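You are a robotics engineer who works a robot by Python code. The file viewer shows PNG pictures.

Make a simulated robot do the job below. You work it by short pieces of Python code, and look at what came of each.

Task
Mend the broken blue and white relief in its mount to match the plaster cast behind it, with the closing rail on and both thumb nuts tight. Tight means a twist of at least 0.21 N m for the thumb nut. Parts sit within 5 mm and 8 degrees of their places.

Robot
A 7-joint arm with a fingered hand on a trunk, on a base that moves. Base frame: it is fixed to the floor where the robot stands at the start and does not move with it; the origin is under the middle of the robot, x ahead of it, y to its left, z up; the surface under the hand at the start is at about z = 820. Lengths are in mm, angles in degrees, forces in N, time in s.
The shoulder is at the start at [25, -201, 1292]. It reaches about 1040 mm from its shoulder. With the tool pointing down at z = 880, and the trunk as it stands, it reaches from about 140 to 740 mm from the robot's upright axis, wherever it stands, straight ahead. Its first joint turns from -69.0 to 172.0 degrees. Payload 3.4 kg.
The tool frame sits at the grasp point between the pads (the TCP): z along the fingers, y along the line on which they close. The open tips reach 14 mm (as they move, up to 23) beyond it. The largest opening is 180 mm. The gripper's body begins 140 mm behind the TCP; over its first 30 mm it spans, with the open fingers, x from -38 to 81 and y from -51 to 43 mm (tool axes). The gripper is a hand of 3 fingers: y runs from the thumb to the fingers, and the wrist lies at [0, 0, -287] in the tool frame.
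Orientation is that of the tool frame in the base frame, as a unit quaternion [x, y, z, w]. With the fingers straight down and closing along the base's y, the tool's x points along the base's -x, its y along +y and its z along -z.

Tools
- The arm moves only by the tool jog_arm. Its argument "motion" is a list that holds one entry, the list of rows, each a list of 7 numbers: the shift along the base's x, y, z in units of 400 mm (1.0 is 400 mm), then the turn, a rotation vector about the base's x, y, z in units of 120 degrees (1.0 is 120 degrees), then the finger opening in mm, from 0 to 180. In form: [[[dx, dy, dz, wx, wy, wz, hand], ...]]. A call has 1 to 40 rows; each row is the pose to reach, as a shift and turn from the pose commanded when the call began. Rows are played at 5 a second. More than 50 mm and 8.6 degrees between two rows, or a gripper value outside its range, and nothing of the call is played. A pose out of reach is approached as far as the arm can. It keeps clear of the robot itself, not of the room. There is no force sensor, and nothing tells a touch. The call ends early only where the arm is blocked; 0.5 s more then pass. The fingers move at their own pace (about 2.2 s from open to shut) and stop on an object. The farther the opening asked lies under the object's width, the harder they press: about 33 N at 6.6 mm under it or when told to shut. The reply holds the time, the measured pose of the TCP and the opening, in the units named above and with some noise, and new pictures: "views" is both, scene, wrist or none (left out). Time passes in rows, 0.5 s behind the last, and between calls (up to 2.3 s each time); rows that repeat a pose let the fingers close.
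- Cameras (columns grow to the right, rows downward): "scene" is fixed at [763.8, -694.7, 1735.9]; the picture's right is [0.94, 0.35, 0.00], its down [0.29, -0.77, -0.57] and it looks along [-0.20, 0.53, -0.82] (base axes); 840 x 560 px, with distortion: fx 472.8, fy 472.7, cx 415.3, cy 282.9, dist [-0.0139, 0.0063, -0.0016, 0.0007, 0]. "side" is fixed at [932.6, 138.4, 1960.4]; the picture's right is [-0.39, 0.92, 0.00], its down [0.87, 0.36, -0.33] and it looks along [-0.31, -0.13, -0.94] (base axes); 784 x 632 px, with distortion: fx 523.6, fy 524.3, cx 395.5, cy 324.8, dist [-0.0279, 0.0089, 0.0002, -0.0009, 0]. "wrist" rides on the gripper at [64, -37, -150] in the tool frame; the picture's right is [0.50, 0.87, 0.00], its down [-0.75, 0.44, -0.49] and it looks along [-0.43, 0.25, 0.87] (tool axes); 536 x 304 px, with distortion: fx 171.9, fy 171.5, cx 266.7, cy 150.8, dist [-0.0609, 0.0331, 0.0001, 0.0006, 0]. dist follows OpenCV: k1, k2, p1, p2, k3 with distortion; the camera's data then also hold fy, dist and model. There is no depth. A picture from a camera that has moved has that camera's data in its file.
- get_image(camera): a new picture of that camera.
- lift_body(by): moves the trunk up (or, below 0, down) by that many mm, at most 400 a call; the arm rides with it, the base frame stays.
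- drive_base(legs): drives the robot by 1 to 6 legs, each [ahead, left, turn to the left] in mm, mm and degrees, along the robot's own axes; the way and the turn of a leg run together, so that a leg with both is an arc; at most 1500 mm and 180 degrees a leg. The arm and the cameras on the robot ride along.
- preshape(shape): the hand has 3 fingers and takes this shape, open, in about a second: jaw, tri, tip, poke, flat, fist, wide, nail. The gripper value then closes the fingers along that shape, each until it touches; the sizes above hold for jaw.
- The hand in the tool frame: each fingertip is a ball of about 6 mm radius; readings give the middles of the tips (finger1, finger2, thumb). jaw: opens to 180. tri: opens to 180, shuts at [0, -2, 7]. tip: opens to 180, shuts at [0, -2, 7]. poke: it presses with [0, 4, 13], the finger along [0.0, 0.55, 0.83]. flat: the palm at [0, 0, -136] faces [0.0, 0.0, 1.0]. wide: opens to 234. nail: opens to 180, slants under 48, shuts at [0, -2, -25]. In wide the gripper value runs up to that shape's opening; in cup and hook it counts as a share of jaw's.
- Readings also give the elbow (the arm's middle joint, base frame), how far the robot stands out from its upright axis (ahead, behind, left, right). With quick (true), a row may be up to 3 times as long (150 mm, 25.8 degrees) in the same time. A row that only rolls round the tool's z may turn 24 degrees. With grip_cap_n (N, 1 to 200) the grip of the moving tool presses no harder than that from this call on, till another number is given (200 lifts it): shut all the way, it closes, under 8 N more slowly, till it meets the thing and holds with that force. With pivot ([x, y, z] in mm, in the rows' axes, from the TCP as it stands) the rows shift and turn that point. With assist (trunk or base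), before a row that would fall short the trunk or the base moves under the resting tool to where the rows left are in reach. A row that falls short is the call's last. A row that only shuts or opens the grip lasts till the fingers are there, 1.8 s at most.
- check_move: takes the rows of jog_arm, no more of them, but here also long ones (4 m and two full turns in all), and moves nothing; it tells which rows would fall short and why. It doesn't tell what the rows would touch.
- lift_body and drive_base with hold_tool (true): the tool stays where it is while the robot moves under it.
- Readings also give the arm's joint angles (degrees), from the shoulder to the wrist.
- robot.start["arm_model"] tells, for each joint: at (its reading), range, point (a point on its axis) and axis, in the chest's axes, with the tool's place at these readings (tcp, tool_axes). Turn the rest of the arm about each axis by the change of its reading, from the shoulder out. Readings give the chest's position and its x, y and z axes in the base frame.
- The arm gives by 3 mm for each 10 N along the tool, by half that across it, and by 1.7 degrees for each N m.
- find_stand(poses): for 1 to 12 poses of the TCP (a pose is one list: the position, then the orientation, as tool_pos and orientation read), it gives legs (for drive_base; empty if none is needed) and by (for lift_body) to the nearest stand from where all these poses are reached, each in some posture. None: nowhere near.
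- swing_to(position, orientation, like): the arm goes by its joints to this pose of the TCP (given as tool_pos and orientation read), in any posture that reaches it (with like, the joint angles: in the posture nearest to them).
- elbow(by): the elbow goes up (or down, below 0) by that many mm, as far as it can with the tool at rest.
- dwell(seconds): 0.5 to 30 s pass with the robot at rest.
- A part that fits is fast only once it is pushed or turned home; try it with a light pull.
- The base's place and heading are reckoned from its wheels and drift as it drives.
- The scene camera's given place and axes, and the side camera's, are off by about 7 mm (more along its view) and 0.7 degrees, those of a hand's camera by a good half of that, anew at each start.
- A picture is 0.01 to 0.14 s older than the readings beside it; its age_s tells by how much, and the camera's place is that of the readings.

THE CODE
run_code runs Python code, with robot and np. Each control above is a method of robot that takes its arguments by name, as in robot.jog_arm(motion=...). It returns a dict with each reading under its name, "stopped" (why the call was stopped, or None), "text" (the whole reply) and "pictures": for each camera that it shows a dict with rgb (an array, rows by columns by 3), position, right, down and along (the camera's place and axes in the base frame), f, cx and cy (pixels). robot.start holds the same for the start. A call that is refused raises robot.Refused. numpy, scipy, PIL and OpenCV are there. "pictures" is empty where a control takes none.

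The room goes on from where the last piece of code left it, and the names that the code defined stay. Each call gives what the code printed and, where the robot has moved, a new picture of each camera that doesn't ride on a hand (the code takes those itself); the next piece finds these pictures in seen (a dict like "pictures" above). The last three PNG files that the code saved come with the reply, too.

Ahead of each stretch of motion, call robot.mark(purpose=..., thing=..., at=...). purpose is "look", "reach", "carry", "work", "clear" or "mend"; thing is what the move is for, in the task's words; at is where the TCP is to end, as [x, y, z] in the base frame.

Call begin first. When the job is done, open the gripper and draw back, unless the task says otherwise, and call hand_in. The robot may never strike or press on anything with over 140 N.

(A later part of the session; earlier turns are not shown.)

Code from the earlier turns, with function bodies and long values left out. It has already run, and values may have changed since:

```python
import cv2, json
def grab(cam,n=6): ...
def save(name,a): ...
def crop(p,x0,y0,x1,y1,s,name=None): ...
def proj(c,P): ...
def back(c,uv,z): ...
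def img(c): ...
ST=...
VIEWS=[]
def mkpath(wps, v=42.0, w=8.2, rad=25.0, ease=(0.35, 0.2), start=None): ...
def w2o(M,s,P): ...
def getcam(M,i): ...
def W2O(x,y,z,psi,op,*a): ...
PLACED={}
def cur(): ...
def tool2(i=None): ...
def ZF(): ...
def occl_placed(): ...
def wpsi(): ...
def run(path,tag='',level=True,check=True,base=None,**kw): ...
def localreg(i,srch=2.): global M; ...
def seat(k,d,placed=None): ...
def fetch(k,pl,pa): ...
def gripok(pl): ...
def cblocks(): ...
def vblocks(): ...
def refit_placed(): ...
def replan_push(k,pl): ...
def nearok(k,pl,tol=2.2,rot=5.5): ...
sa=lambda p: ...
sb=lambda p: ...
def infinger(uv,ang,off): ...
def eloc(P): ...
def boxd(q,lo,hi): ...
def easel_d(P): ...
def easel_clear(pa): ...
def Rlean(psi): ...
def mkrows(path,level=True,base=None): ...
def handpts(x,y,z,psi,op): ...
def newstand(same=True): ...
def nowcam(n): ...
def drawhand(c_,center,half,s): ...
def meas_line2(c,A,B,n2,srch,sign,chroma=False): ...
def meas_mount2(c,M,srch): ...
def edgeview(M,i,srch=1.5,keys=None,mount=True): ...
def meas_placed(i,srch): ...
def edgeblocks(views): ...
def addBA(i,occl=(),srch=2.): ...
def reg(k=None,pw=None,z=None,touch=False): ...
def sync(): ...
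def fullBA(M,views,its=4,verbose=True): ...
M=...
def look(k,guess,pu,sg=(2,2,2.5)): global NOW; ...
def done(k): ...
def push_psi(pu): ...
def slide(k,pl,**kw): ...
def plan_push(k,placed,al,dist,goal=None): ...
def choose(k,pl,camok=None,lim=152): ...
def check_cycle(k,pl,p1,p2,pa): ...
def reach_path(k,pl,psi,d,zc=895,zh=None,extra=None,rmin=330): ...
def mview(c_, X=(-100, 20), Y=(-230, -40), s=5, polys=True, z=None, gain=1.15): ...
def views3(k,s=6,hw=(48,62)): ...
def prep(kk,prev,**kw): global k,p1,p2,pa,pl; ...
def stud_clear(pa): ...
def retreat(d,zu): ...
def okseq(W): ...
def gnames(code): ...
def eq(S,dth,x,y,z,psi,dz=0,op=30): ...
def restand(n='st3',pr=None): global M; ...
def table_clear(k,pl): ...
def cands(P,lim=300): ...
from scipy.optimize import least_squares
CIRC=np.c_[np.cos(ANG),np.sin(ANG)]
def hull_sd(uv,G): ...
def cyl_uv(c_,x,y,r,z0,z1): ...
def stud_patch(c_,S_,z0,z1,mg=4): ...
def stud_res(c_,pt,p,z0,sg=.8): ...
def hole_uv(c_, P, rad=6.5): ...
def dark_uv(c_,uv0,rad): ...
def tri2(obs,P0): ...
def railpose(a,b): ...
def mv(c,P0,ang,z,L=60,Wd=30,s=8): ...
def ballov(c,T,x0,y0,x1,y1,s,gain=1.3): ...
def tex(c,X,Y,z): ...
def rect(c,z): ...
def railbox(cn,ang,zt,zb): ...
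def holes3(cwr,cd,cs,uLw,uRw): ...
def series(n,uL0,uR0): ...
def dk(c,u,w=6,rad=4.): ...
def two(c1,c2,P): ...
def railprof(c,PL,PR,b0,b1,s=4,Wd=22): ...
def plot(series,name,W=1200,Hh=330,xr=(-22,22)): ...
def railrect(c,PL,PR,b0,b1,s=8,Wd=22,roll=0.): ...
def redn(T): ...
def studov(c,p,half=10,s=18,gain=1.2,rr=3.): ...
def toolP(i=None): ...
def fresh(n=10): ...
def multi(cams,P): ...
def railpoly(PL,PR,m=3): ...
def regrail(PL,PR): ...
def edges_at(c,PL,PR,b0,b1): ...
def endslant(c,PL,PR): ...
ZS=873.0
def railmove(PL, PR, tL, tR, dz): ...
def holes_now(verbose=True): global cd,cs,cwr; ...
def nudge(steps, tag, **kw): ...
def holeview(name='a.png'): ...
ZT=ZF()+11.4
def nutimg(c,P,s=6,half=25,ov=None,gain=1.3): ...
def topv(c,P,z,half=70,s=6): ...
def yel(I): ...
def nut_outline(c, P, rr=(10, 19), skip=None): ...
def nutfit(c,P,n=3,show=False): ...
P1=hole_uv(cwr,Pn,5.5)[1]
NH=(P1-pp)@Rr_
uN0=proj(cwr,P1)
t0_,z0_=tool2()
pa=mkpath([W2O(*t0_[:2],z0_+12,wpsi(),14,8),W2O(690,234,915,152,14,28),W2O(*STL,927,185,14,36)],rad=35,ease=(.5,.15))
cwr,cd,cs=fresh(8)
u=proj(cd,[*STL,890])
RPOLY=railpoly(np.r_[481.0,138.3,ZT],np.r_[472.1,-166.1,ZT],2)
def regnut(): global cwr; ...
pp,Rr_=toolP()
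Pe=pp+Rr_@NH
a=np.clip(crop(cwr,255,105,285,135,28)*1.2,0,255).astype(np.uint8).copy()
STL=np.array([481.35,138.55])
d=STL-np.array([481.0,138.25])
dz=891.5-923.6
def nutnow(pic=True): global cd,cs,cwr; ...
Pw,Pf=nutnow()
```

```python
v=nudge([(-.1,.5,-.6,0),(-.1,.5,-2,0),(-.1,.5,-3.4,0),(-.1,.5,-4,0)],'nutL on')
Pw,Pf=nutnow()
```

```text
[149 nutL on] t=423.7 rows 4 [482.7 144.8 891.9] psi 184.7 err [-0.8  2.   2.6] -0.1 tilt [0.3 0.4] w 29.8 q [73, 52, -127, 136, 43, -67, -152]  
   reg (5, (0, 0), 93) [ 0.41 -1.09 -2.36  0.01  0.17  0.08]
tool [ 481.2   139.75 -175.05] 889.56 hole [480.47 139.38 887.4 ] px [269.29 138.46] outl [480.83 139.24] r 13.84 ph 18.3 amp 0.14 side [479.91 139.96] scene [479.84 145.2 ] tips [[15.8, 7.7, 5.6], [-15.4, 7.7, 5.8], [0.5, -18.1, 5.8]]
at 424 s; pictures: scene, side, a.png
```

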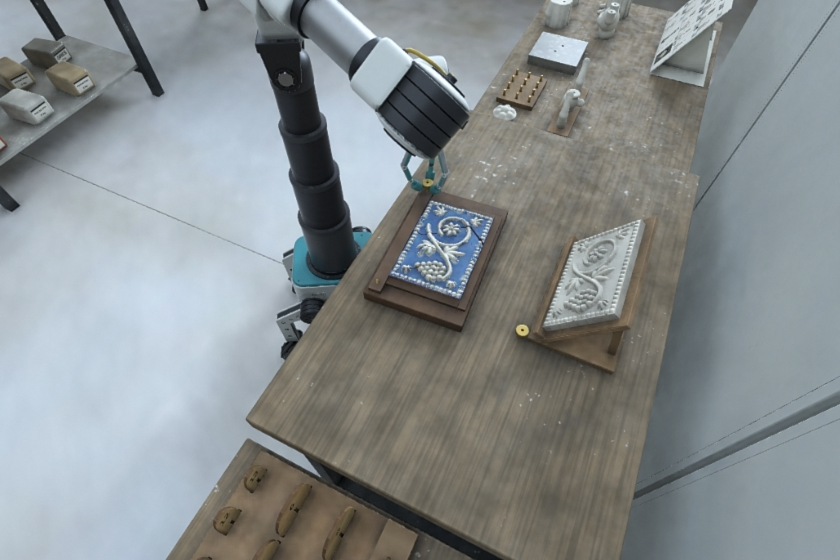

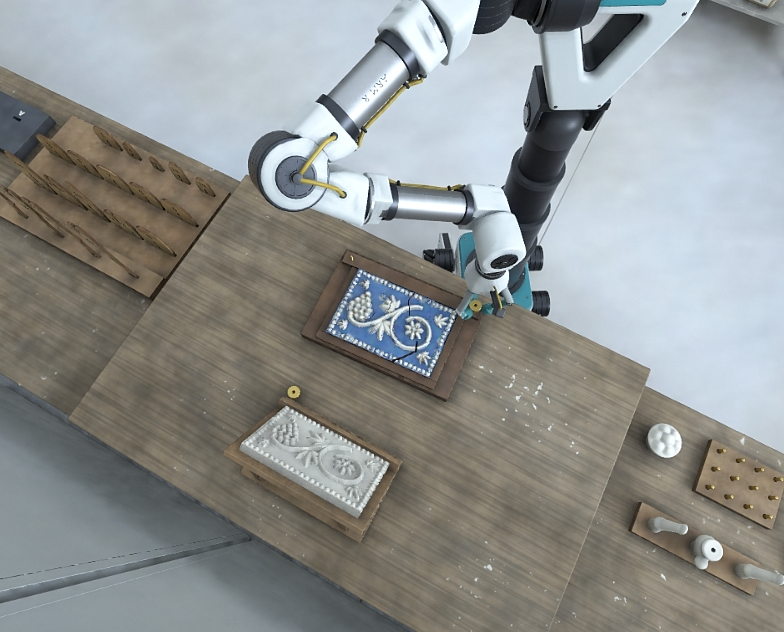

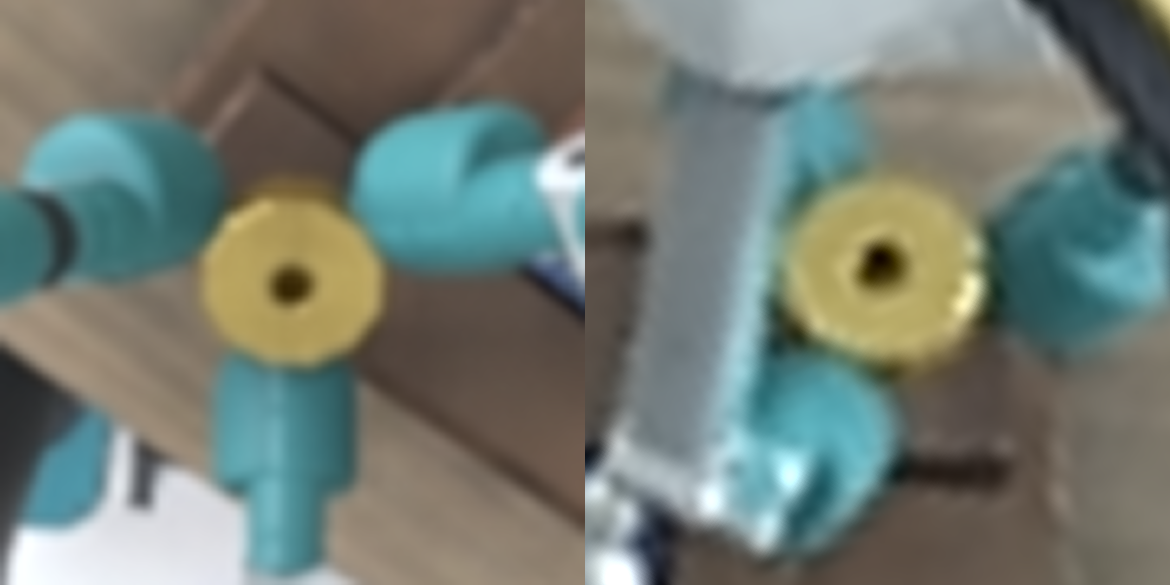

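```python
cs['avg']=grab('scene',20)['avg']
u=proj(cs,Pw); x0,y0=np.int32(u.round())-16
a=np.clip(crop(cs,x0,y0,x0+32,y0+32,24)*1.2,0,255).astype(np.uint8).copy()
for r_,z_,col in ((13.8,Pw[2],(255,0,0)),(3,Pw[2],(255,0,0)),(13.8,Pw[2]-9.5,(0,0,255))):
    for q in (proj(cs,np.c_[Pw[:2]+r_*CIRC,np.full(24,z_)])-[x0,y0]+.5)*24-.5: cv2.circle(a,tuple(np.int32(q.round())),2,col,-1)
save('a.png',a)
ud=dk(cs,u,2,2.2); print(u,ud,back(cs,ud,Pw[2])); print(tri2([(cs,ud),(cd,hole_uv(cd,Pw,5.5)[0])],Pw),tri2([(cs,ud),(cwr,proj(cwr,Pw))],Pw))
print(ST['r']['text'])
```

```text
[426.47643953 183.33000397] [427.01854705 181.69947445] [479.82912161 145.48560927 887.40410122]
(array([481.87595139, 139.96788959, 892.70703468]), array([ 0.1 ,  0.07,  0.05, -0.1 ])) (array([482.04385481, 140.6393305 , 891.90655194]), array([ 0.25,  0.14, -0.06,  0.09]))
time_s: 423.7
tool_pos: [483.7, 143.6, 890.0]
orientation: [0.999, 0.041, 0.002, -0.003]
width: 29.8
shape: jaw
fingertips: [[15.8, 7.7, 5.6], [-15.4, 7.7, 5.8], [0.5, -18.1, 5.8]]
joint angles: [73.3, 51.8, -127.1, 136.0, 42.7, -66.6, -151.5]
elbow: [573.9, -167.0, 1341.6]
joints allow a turn about the tool's z of: [360.0, -30.0]
trunk travel left (down, up): [-542.0, 0.0]
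robot x, y, heading: [134.5, 166.0, 24.7]
stands out: [405.0, 283.0, 262.0, 574.0]
chest position: [138.1, 156.9, 1433.8]
chest axes: [[0.9074, 0.4203, -0.0012], [-0.4203, 0.9074, 0.0043], [0.0029, -0.0035, 1.0]]
at 424 s; pictures: a.png
```

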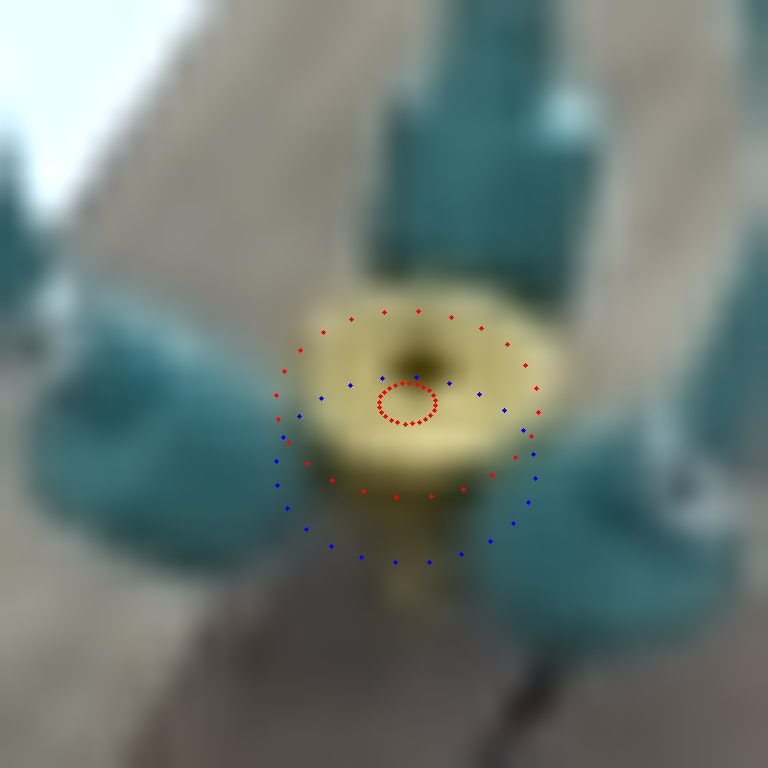

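```python
cd['avg']=grab('side',20)['avg']
def nut3(cams,P):
    P=np.array(P,float)
    for it in range(3):
        obs=[]
        for c in cams:
            Q=P.copy()
            for k in range(3):
                th,e,s,teal=nut_outline(c,Q,(9,19)); ok=s>.15
                A=np.c_[np.ones(len(th)),np.cos(th),np.sin(th)]; f=least_squares(lambda x:(A@x-e)[ok],[14,0,0],loss='soft_l1',f_scale=.3); Q[:2]+=f.x[1:]
            obs.append((c,proj(c,Q))); 
            if it==2: print('   ',Q.round(2),f.x[0].round(2),np.std(f.fun).round(2))
        P,res=tri2(obs,P)
    return P,res
print(nut3([cd,cs],[481.8,140,891.5]))
print('table nutR',nut3([cd,cs],[805.3,-157.5,837]))
```

```text
[482.14 140.4  891.44] 13.37 0.39
    [482.22 140.37 891.44] 13.55 0.62
(array([482.17300386, 140.39989002, 891.43213561]), array([-0.01,  0.01, -0.01, -0.01]))
    [ 805.77 -157.32  837.26] 13.59 0.31
    [ 805.71 -157.31  837.26] 13.73 0.28
table nutR (array([ 805.73981756, -157.31521539,  837.25425906]), array([ 0.01, -0.01,  0.01,  0.01]))
at 424 s; pictures: none, as the robot has not moved
```

```python
STL=np.array([481.2,138.35]); NHT=17.25
d=STL-np.array([482.17,140.4])
v=nudge([(d[0]*f,d[1]*f,0,0) for f in (.6,1,1)],'nutL centre')
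def nut3q(cams,P):
    P=np.array(P,float)
    for it in range(3):
        obs=[]
        for c in cams:
            Q=P.copy()
            for k in range(3):
                th,e,s,teal=nut_outline(c,Q,(9,19)); ok=s>.15
                A=np.c_[np.ones(len(th)),np.cos(th),np.sin(th)]; f=least_squares(lambda x:(A@x-e)[ok],[14,0,0],loss='soft_l1',f_scale=.3); Q[:2]+=f.x[1:]
            obs.append((c,proj(c,Q)))
        P,res=tri2(obs,P)
    return P,res
def nutnow2(P,pic=True):
    global cwr,cd,cs
    cwr,cd,cs=fresh(10); P,res=nut3q([cd,cs],P); uh=dk(cwr,uN0,4,5)
    print('nut',P.round(2),res,'hole px',uh.round(2),'FK',np.round(tool2()[0],2),round(tool2()[1],2),'read',ST['r']['tool_pos'],'tips',ST['tips'].tolist())
    if pic: save('a.png',np.hstack([crop(cwr,238,106,302,170,6.25)*1.2,nutimg(cd,P-[0,0,8],s=5,half=40,gain=1.2),nutimg(cs,P-[0,0,8],s=5,half=40,gain=1.2)]))
    return P
PN=nutnow2([*STL,891.4])
```

```text
[150 nutL centre] t=424.3 rows 3 [483.5 142.7 890.5] psi 184.7 err [1.4 1.  0.9] -0.07 tilt [0.3 0.5] w 29.8 q [73, 52, -127, 136, 42, -66, -152]  
nut [482.35 139.6  891.84] [ 0. -0.  0.  0.] hole px [268.82 138.24] FK [ 480.77  138.09 -175.12] 889.92 read [484.1, 142.1, 890.6] tips [[15.8, 7.7, 5.6], [-15.4, 7.7, 5.8], [0.5, -18.1, 5.8]]
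at 424 s; pictures: scene, side, a.png
```

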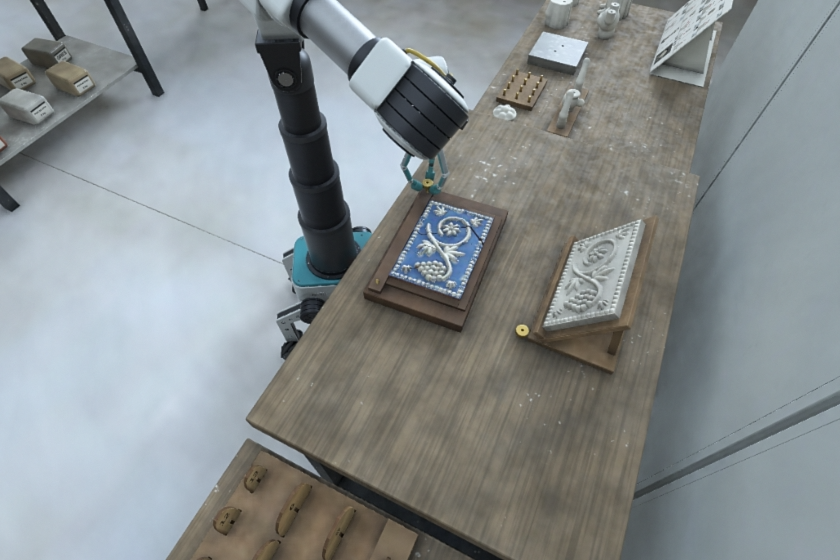

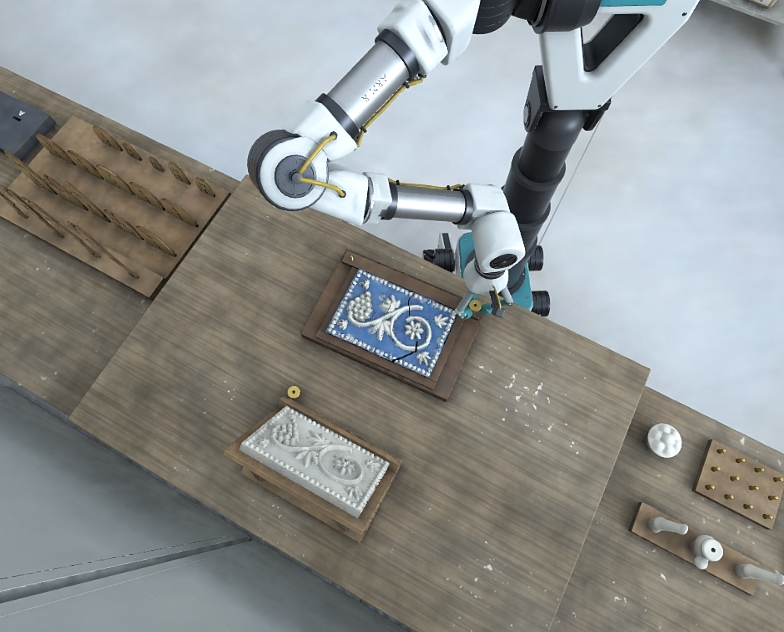

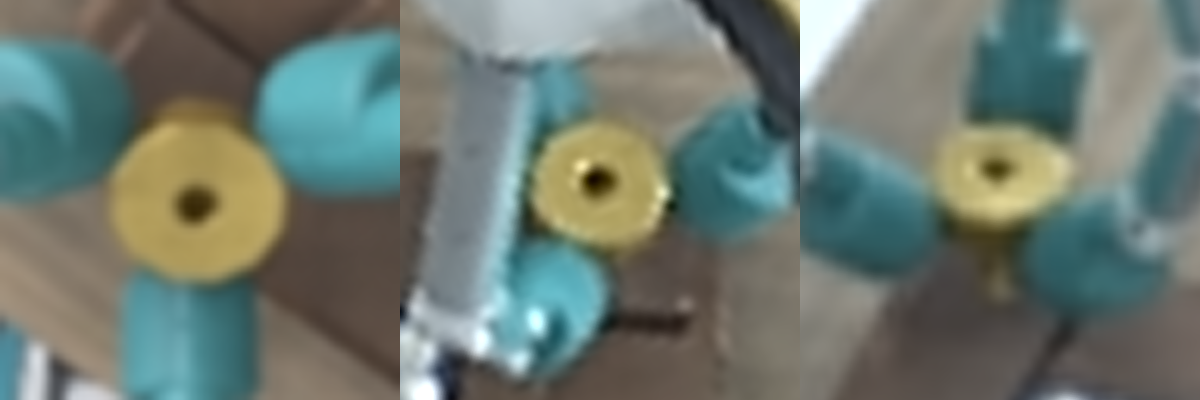

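```python
cs['avg']=grab('scene',30)['avg']; cwr['avg']=grab('wrist',15)['avg']
def sideon(c,P,hs=np.arange(-30,16,.1),es=np.arange(-20,20.01,.1)):
    d=P-c['position']; d/=np.linalg.norm(d); e1=np.cross(d,[0,0,1]); e1/=np.linalg.norm(e1); e2=np.cross(d,e1)
    A,B=np.meshgrid(es,-hs[::-1]); uv=proj(c,P+A[...,None]*e1+B[...,None]*e2); return cv2.remap(img(c),np.float32(uv[...,0]),np.float32(uv[...,1]),cv2.INTER_CUBIC),e1,e2
T,e1,e2=sideon(cs,PN); print(e1,e2)
Yl=T[...,1]-T[...,2]+.5*(T[...,0]-T[...,1]); es=np.arange(-20,20.01,.1)
for h in range(18,29,2):
    p=Yl[160+h*10]; w=np.clip(p-.5*(p[np.abs(es)<4].max()+np.median(p[(np.abs(es)>6)&(np.abs(es)<9)])),0,None)*(np.abs(es)<6); print(h,round((w*es).sum()/w.sum(),2),round(p[np.abs(es)<4].max(),1))
a=nutimg(cs,PN-[0,0,10],s=14,half=28,gain=1.6,ov=[(13.8,PN[2],(255,0,0)),(13.8,PN[2]-9.5,(255,0,0)),(6.5,PN[2]-17.25,(0,0,255)),(3,ZT,(0,255,0))])
save('a.png',np.hstack([a,np.repeat(cv2.resize(np.clip(Yl*5,0,255),(681,784))[...,None],3,2)]))
```

```text
[ 0.94793528  0.31846302 -0.        ] [ 0.22095259 -0.65768628 -0.72015881]
18 -1.62 21.1
20 -1.28 20.8
22 -1.08 19.8
24 -0.96 16.5
26 -0.94 11.5
28 -0.94 6.9
at 424 s; pictures: a.png
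```

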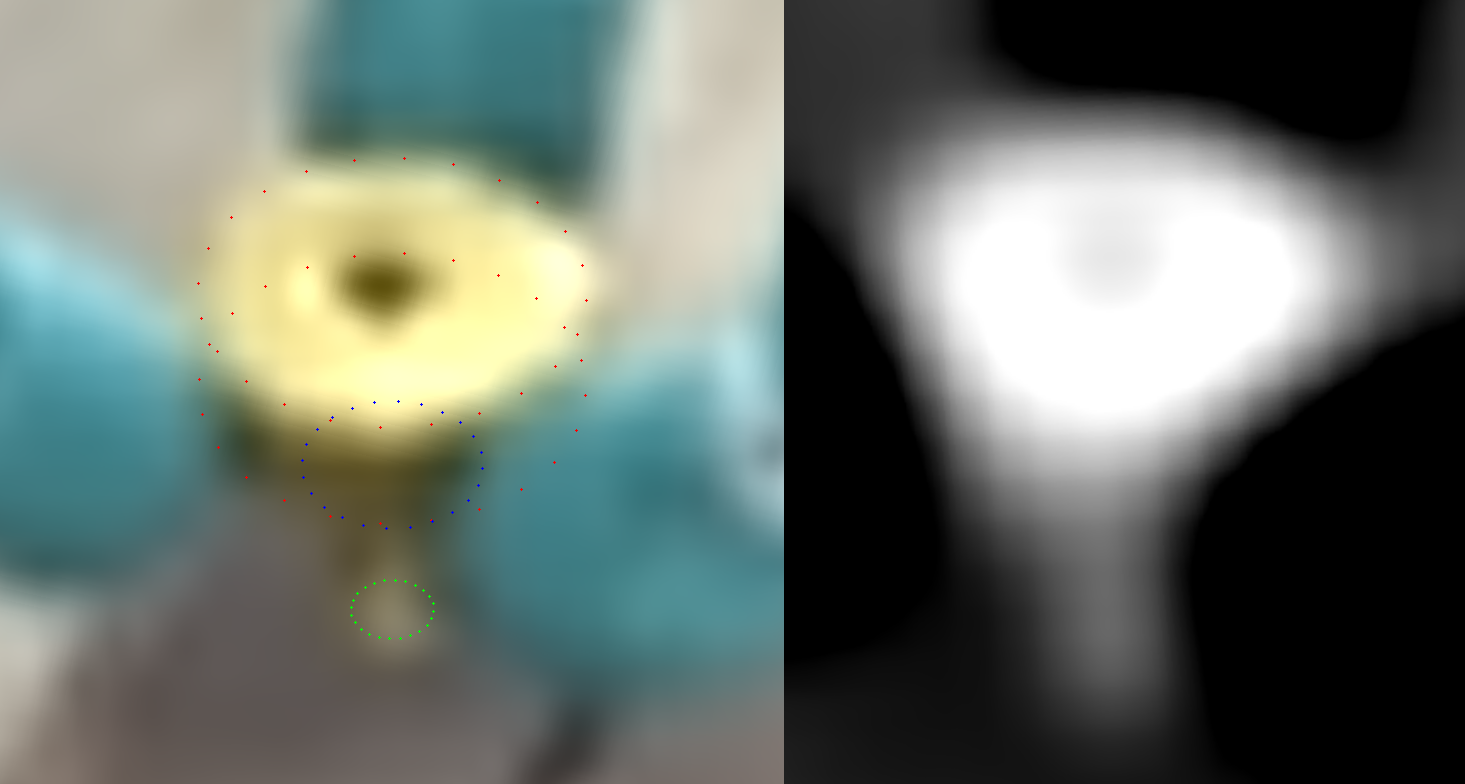

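```python
robot.mark(purpose='work',thing='thumb nut (left)',at=[float(x) for x in ST['pos']+[0,0,-2]])
v=nudge([(-.3,-.6,-.2,-2),(-.6,-1.1,-.8,-8),(-.6,-1.1,-1.3,-16)]+[(-.6,-1.1,-1.5,-a) for a in (24,40,60,80,100,114,120)],'nutL start')
PN=nutnow2(PN)
```

```text
[151 nutL start] t=426.9 rows 10 [482.6 139.8 888. ] psi 64.3 err [ 0.6 -1.1 -0.4] -0.41 tilt [-0.1 -0.4] w 30.3 q [53, 55, -104, 135, 42, -77, -41]  
nut [481.83 137.1  888.39] [-0.    0.01 -0.01 -0.  ] hole px [269.05 139.31] FK [480.47 136.41  64.47] 888.22 read [483.8, 138.5, 887.9] tips [[13.5, 9.6, 5.2], [-15.8, 8.2, 5.9], [0.5, -18.1, 5.8]]
at 427 s; pictures: scene, side, a.png
```

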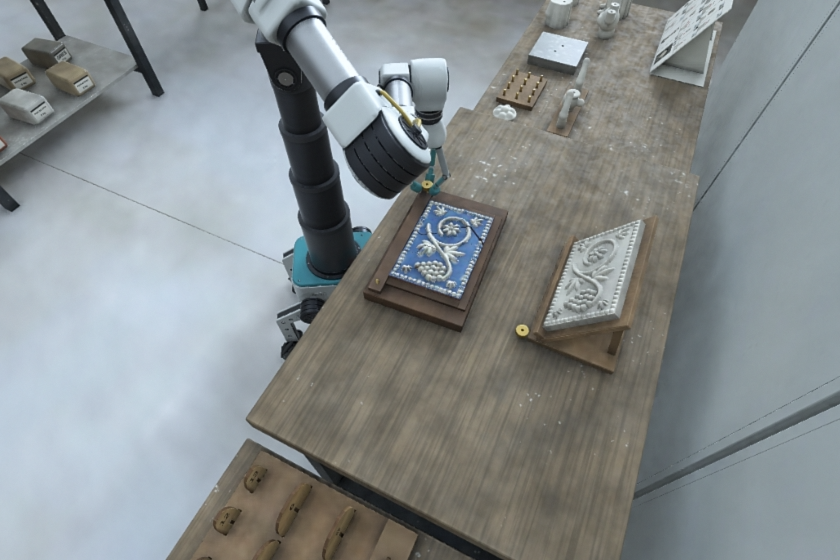

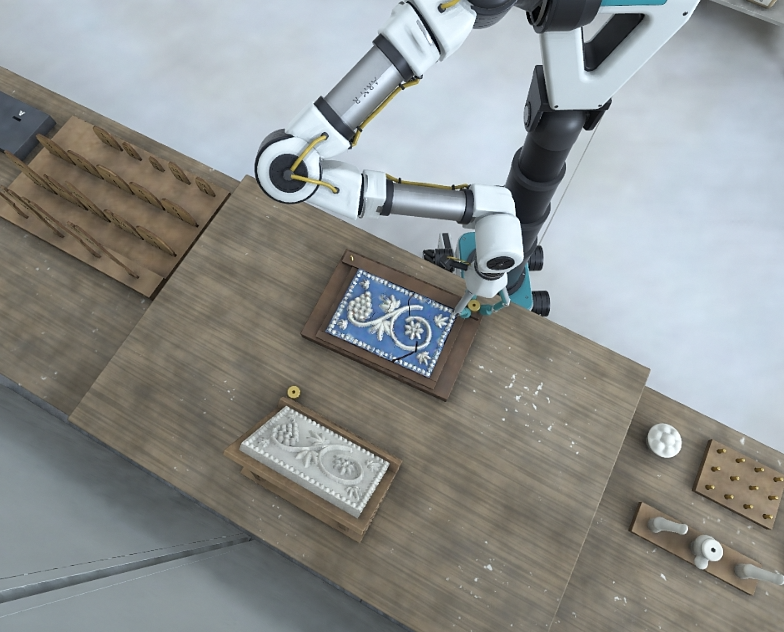

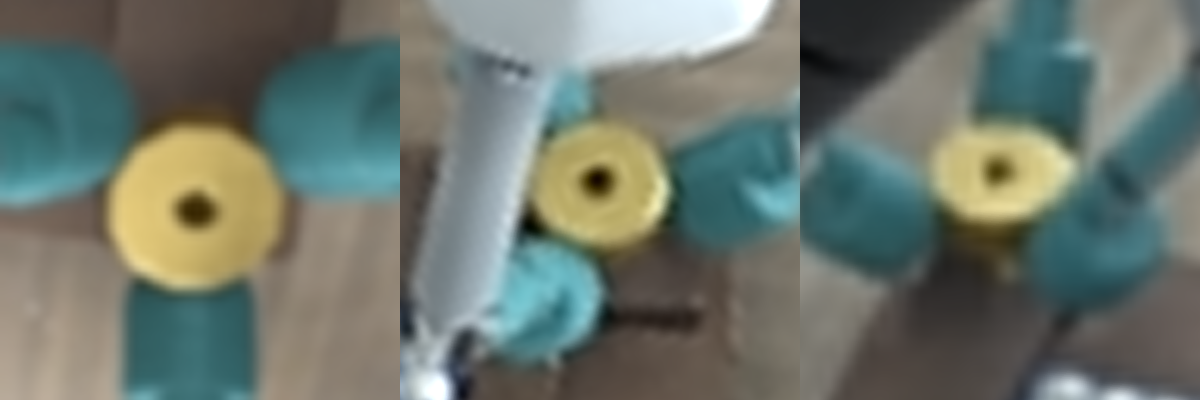

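```python
A_=[8,24,46,68,90,112,134,156,172,180]
v=nudge([(0,1.5*min(1,a/40),-.8*a/180,-a) for a in A_],'nutL turn')
PN=nutnow2(PN)
```

```text
[152 nutL turn] t=429.5 rows 10 [483.  140.  887.1] psi -115.2 err [ 0.7 -1.9 -0.3] 0.44 tilt [-0.1  0.2] w 29.5 q [24, 52, -72, 135, 38, -90, 126]  
nut [483.4  137.59 889.06] [-0.19  0.39 -0.41 -0.27] hole px [269.66 138.1 ] FK [ 480.88  136.79 -115.09] 887.22 read [483.9, 140.8, 886.4] tips [[14.4, 9.5, 6.0], [-13.5, 8.4, 6.1], [0.5, -18.1, 5.8]]
at 430 s; pictures: scene, side, a.png
```

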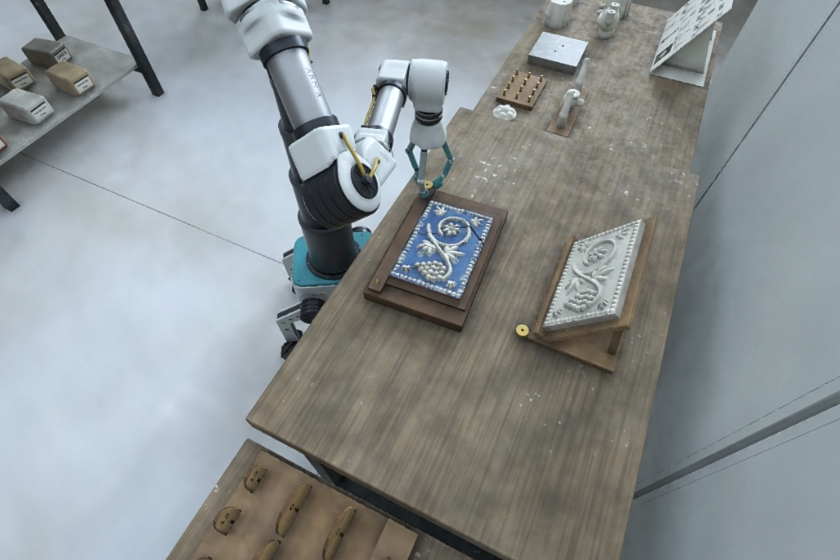

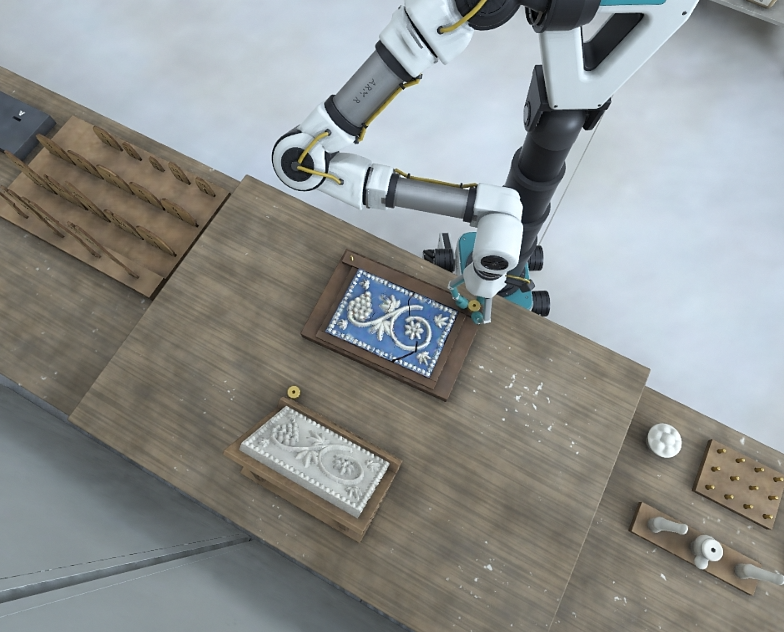

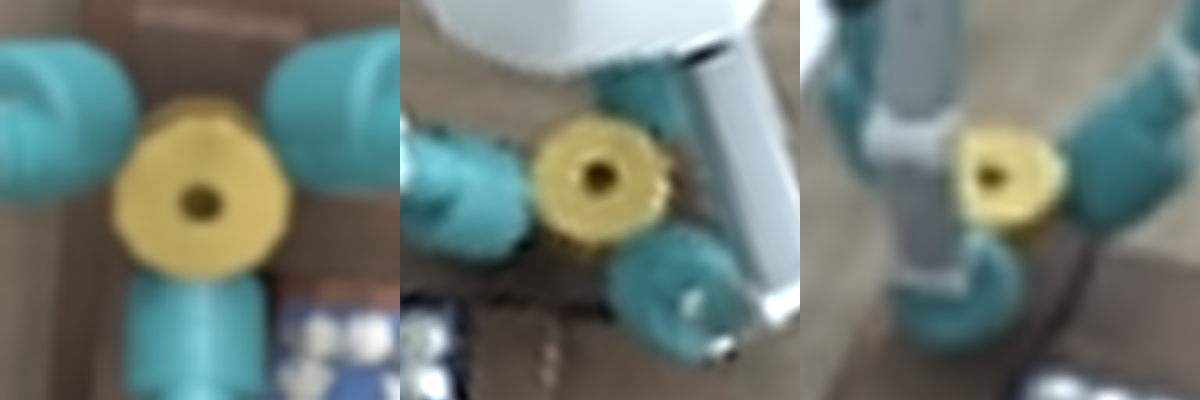

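```python
def side_outline(c,P):
    Q=np.array(P,float)
    for k in range(4):
        th,e,s,teal=nut_outline(c,Q,(9,19)); ok=s>.15
        A=np.c_[np.ones(len(th)),np.cos(th),np.sin(th)]; f=least_squares(lambda x:(A@x-e)[ok],[14,0,0],loss='soft_l1',f_scale=.3); Q[:2]+=f.x[1:]
    return Q
def nutrep(z):
    P=np.r_[481.6,137.5,z]; a=side_outline(cd,P); us=dk(cs,proj(cs,P),1,2.0); h=tri2([(cs,us),(cd,hole_uv(cd,a,5.5)[0])],P)
    print('side outl',a.round(2),'holes tri',h[0].round(2),h[1],'wrist px',dk(cwr,uN0,4,5).round(2),'outl px',proj(cwr,nutfit(cwr,back(cwr,dk(cwr,uN0,4,5),z))[0]).round(2))
nutrep(887.5); I_prev=cwr['avg'].copy()
v=nudge([(0,0,1.3,0),(0,0,2.5,0),(0,0,2.5,0)],'nutL pull')
cwr,cd,cs=fresh(10); nutrep(887.5); print(ST['tips'].tolist(),ST['r']['tool_pos'])
save('a.png',np.hstack([crop({'avg':I_prev},225,95,315,185,6.5),crop(cwr,225,95,315,185,6.5)])*1.2)
```

```text
side outl [481.72 137.66 887.5 ] holes tri [481.35 137.5  887.22] [-0.09 -0.06 -0.04  0.08] wrist px [269.66 138.1 ] outl px [269.74 137.8 ]
[153 nutL pull] t=430.3 rows 3 [482.2 140.7 889. ] psi -115.1 err [-0.6 -0.  -0.8] 0.17 tilt [-0.1  0.1] w 29.4 q [24, 52, -72, 135, 38, -90, 126]  
side outl [480.85 137.83 887.5 ] holes tri [481.44 137.38 889.  ] [-0.07 -0.05 -0.03  0.06] wrist px [269.73 138.09] outl px [269.92 136.31]
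[[14.4, 9.5, 6.0], [-15.1, 7.2, 6.3], [0.5, -18.1, 5.8]] [482.7, 140.5, 888.7]
at 430 s; pictures: scene, side, a.png
```

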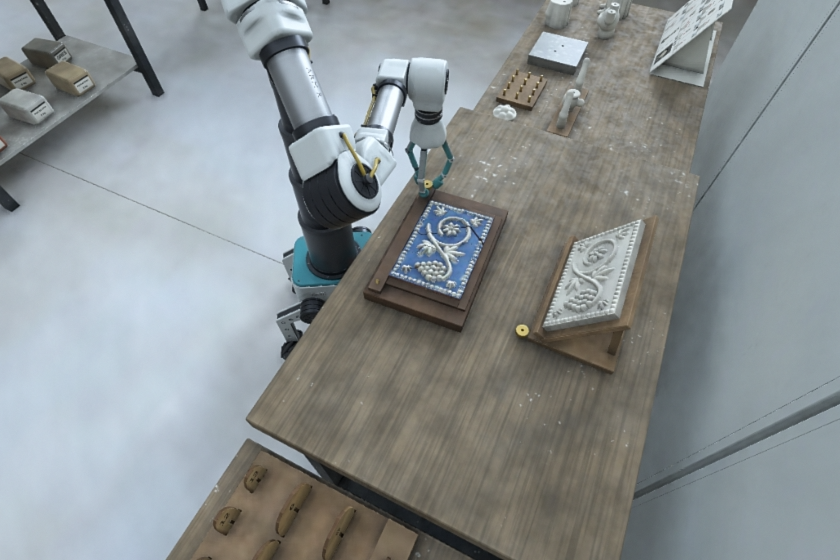

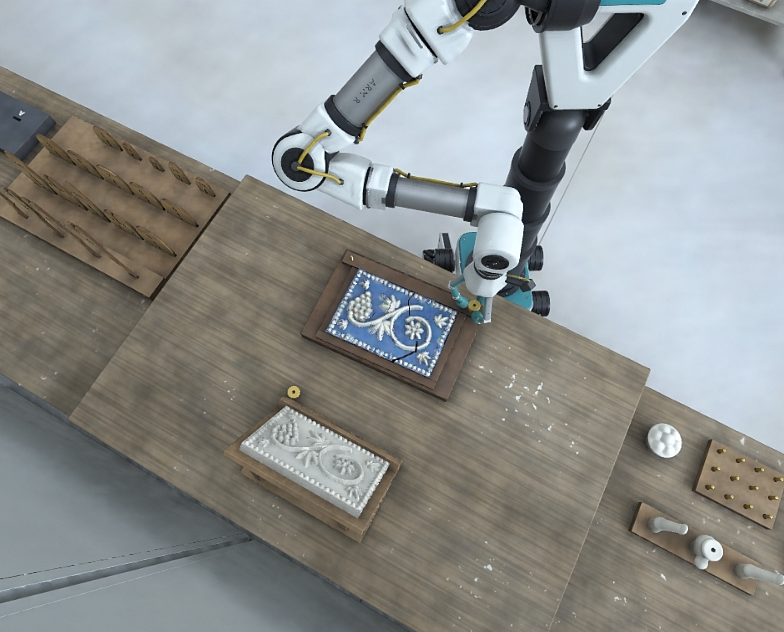

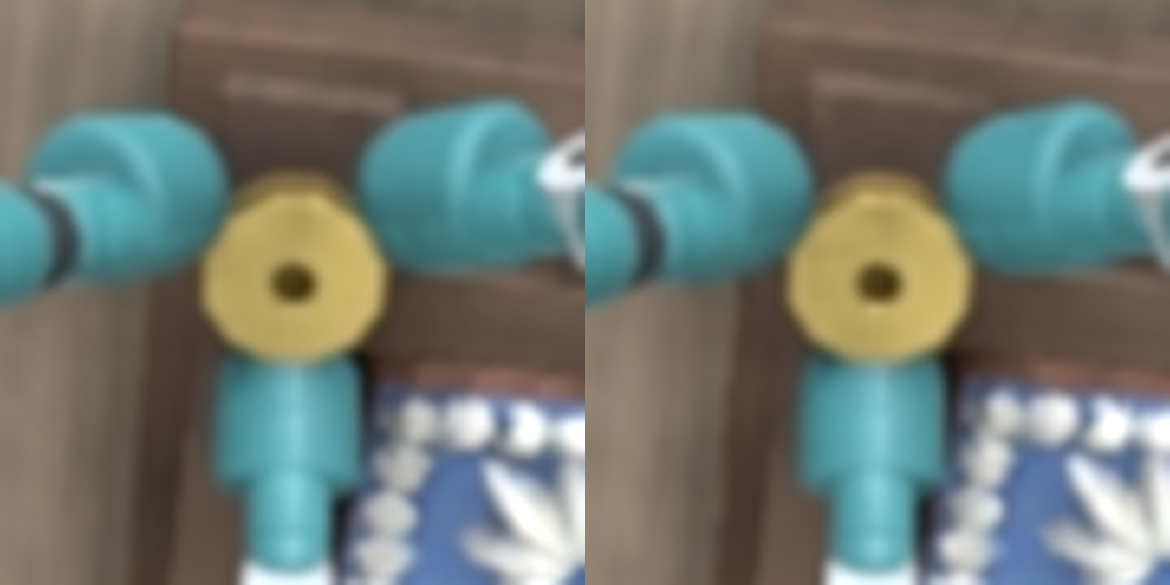

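```python
v=nudge([(0,.3,-z,0) for z in (1.5,3.5,5.3,6,6)],'nutL lower')
cwr,cd,cs=fresh(10); nutrep(883.5); print(ST['tips'].tolist(),ST['r']['tool_pos'])
save('a.png',np.hstack([crop({'avg':I_prev},225,95,315,185,6.5),crop(cwr,225,95,315,185,6.5)])*1.2)
```

```text
[154 nutL lower] t=431.8 rows 5 [482.6 141.6 883.1] psi -115.2 err [ 0.   0.5 -0.4] -0.1 tilt [-0.   0.2] w 29.4 q [24, 52, -72, 134, 37, -89, 126]  
side outl [482.1  137.71 883.5 ] holes tri [481.92 137.32 883.97] [-0.08 -0.05 -0.04  0.07] wrist px [270.24 138.05] outl px [270.41 137.61]
[[14.4, 9.5, 6.0], [-13.9, 8.2, 5.4], [0.6, -16.8, 4.4]] [483.2, 138.5, 882.7]
at 432 s; pictures: scene, side, a.png
```

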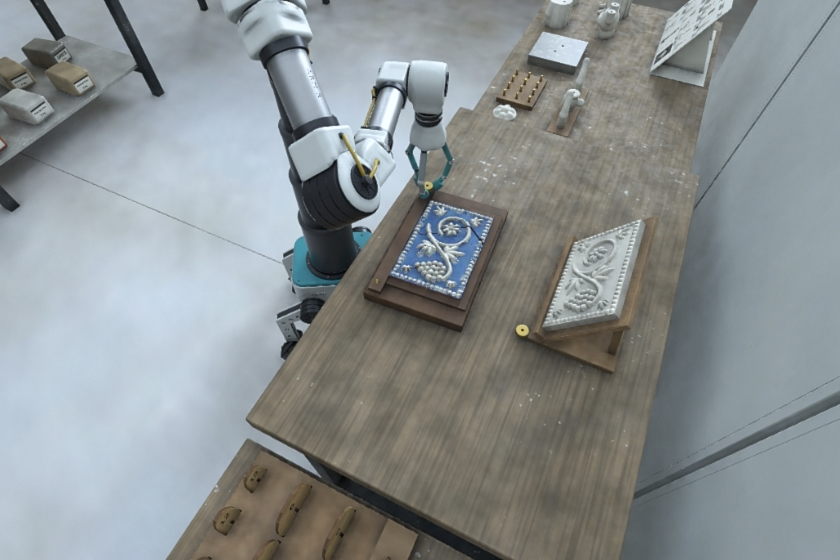

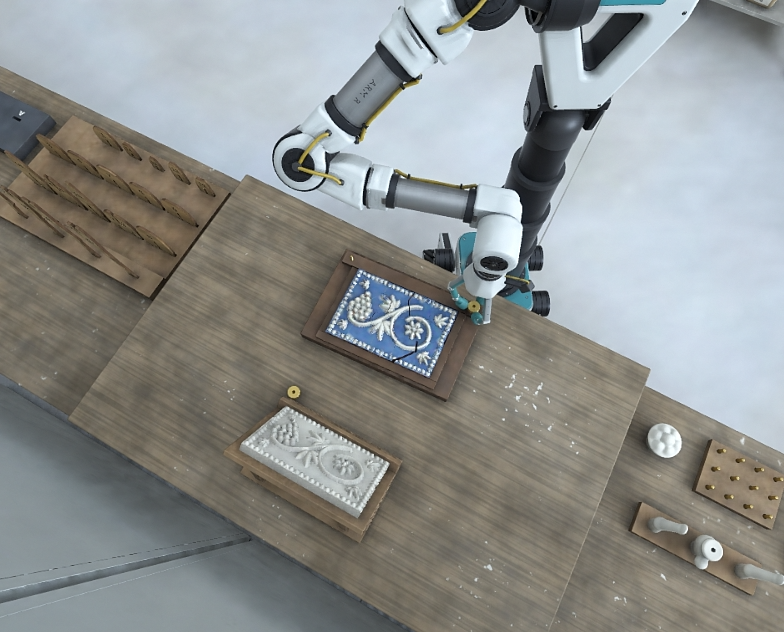

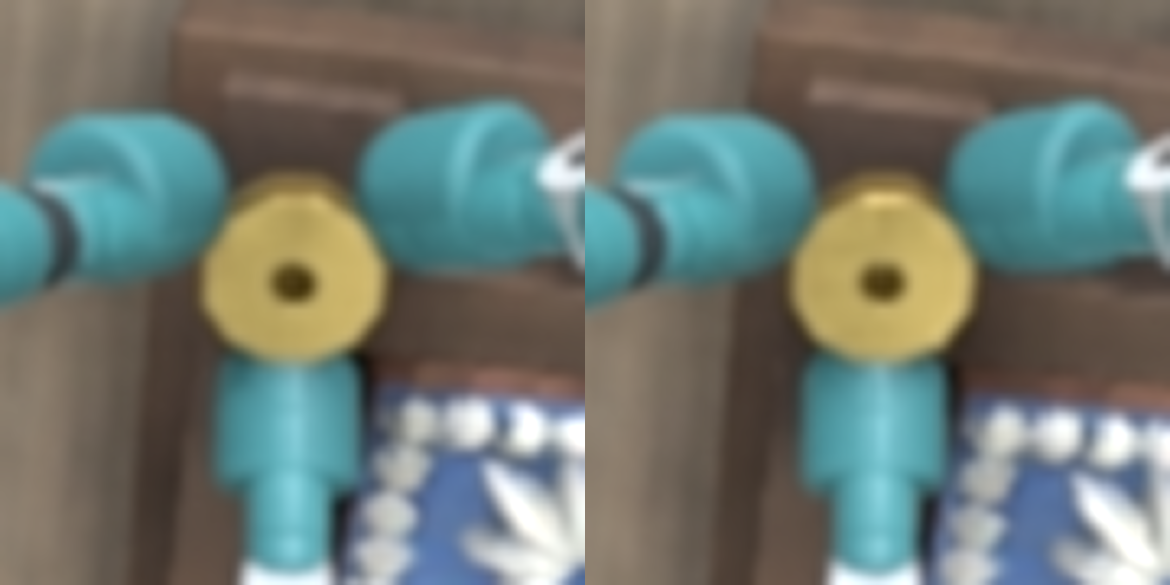

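```python
v=nudge([(-.2,0,-z,0) for z in (1.3,2.5,2.5)],'nutL lower2')
cwr,cd,cs=fresh(10); nutrep(882); print(ST['tips'].tolist(),ST['r']['tool_pos'])
save('a.png',np.hstack([crop({'avg':I_prev},225,95,315,185,6.5),crop(cwr,225,95,315,185,6.5)])*1.2)
```

```text
[155 nutL lower2] t=432.7 rows 3 [482.5 141.9 882.6] psi -115.2 err [0.1 0.7 1.8] -0.02 tilt [0.  0.2] w 28.9 q [24, 52, -72, 134, 37, -89, 126]  
side outl [481.44 137.71 882.  ] holes tri [481.97 137.34 884.06] [-0.07 -0.05 -0.03  0.07] wrist px [270.34 138.4 ] outl px [270.43 138.35]
[[14.4, 9.5, 6.0], [-13.8, 9.1, 5.7], [-0.2, -16.5, 6.2]] [483.4, 141.2, 882.0]
at 433 s; pictures: scene, side, a.png
```

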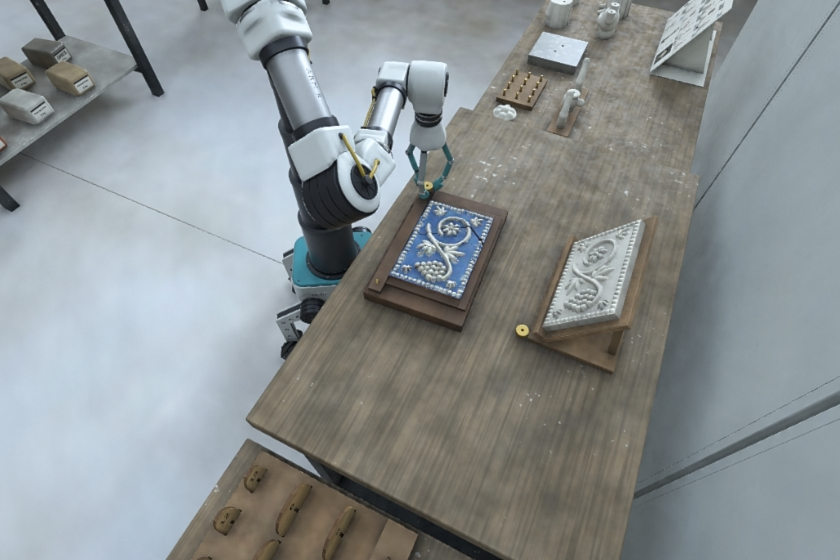

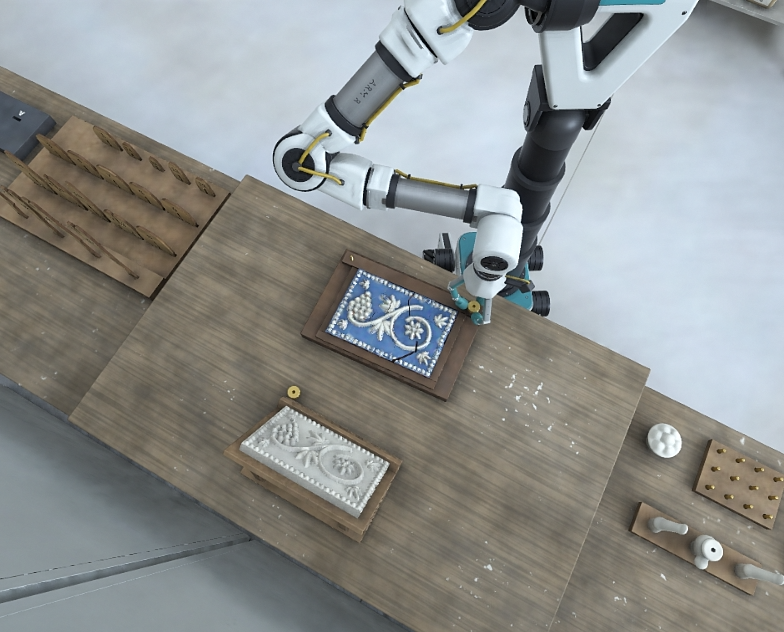

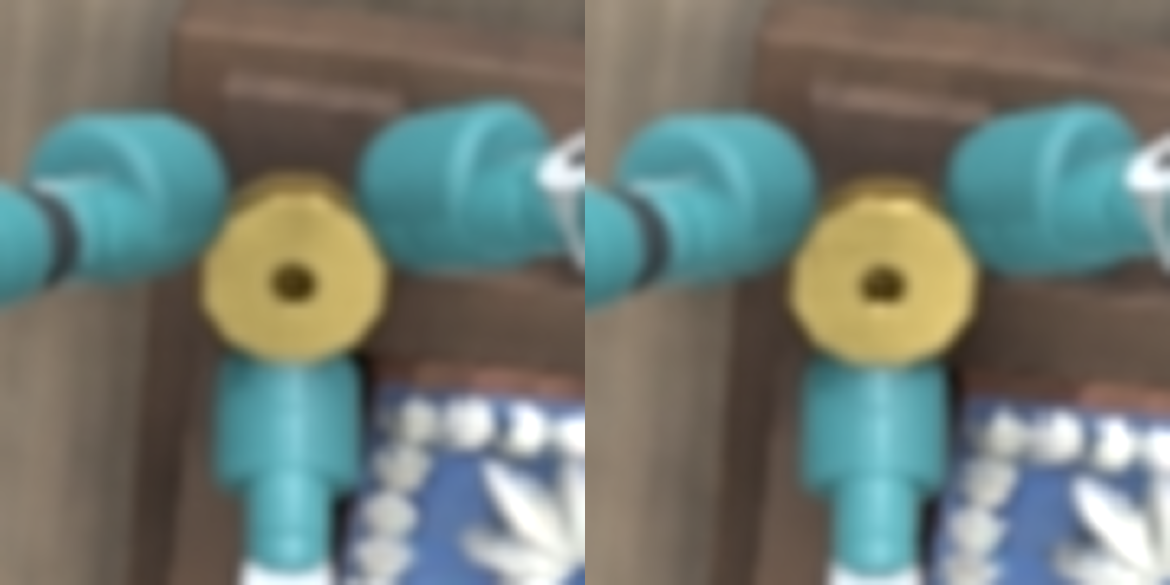

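```python
def roll(total,mx=23.):
    n=int(np.ceil((abs(total)-2*(7+16))/mx)); st=np.r_[7,16,[mx]*max(n,0),16,7]; return np.cumsum(st)/st.sum()*total
ST_rows=[(.4,0,0,-7,14),(.8,0,0,-20,14),(.8,0,-.1,-31,14),(.8,0,-.1,-35,14),(.8,0,-.1,-35,36)]
ST_rows+=[(.8,0,-.1+4.3*min(1,a/60),-35+a,36) for a in roll(330)]
v=nudge(ST_rows,'nutL back')
cwr,cd,cs=fresh(10); nutrep(884); print(ST['tips'].tolist(),ST['r']['tool_pos'],tool2())
print(nut3q([cd,cs],[481.9,137.5,884]))
Ph=hole_uv(cwr,[481.9,137.5,884],5.5)[1]; print(Ph,nutfit(cwr,Ph))
save('a.png',np.hstack([crop(cwr,238,106,302,170,6.25)*1.2,nutimg(cd,Ph-[0,0,8],s=5,half=40,gain=1.2),nutimg(cs,Ph-[0,0,8],s=5,half=40,gain=1.2)]))
```

```text
[156 nutL back] t=438.0 rows 22 [482.  140.5 886.2] psi 179.7 err [-1.2 -1.   0.5] -0.15 tilt [0.2 0.1] w 36.4 q [72, 52, -126, 135, 42, -67, -147]  
side outl [482.39 137.38 884.  ] holes tri [481.98 137.36 884.41] [-0.05 -0.03 -0.02  0.04] wrist px [270.1 137.1] outl px [270.41 136.74]
[[21.0, 11.5, 6.8], [-21.0, 13.2, 7.7], [-0.2, -24.3, 5.5]] [482.9, 141.7, 884.4] (array([480.51958134, 136.86830443, 179.80832005]), np.float64(886.0315127203801))
(array([482.52565158, 137.37333363, 884.17370304]), array([-0.01,  0.02, -0.03, -0.02]))
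[481.45613613 136.63373178 884.        ] (array([481.97658471, 136.59287351, 884.        ]), np.float64(13.681815784879307), np.float64(26.928822580689044), np.float64(0.12820095332795822), np.float64(0.33229233327438495), np.int64(90))
at 438 s; pictures: scene, side, a.png
```

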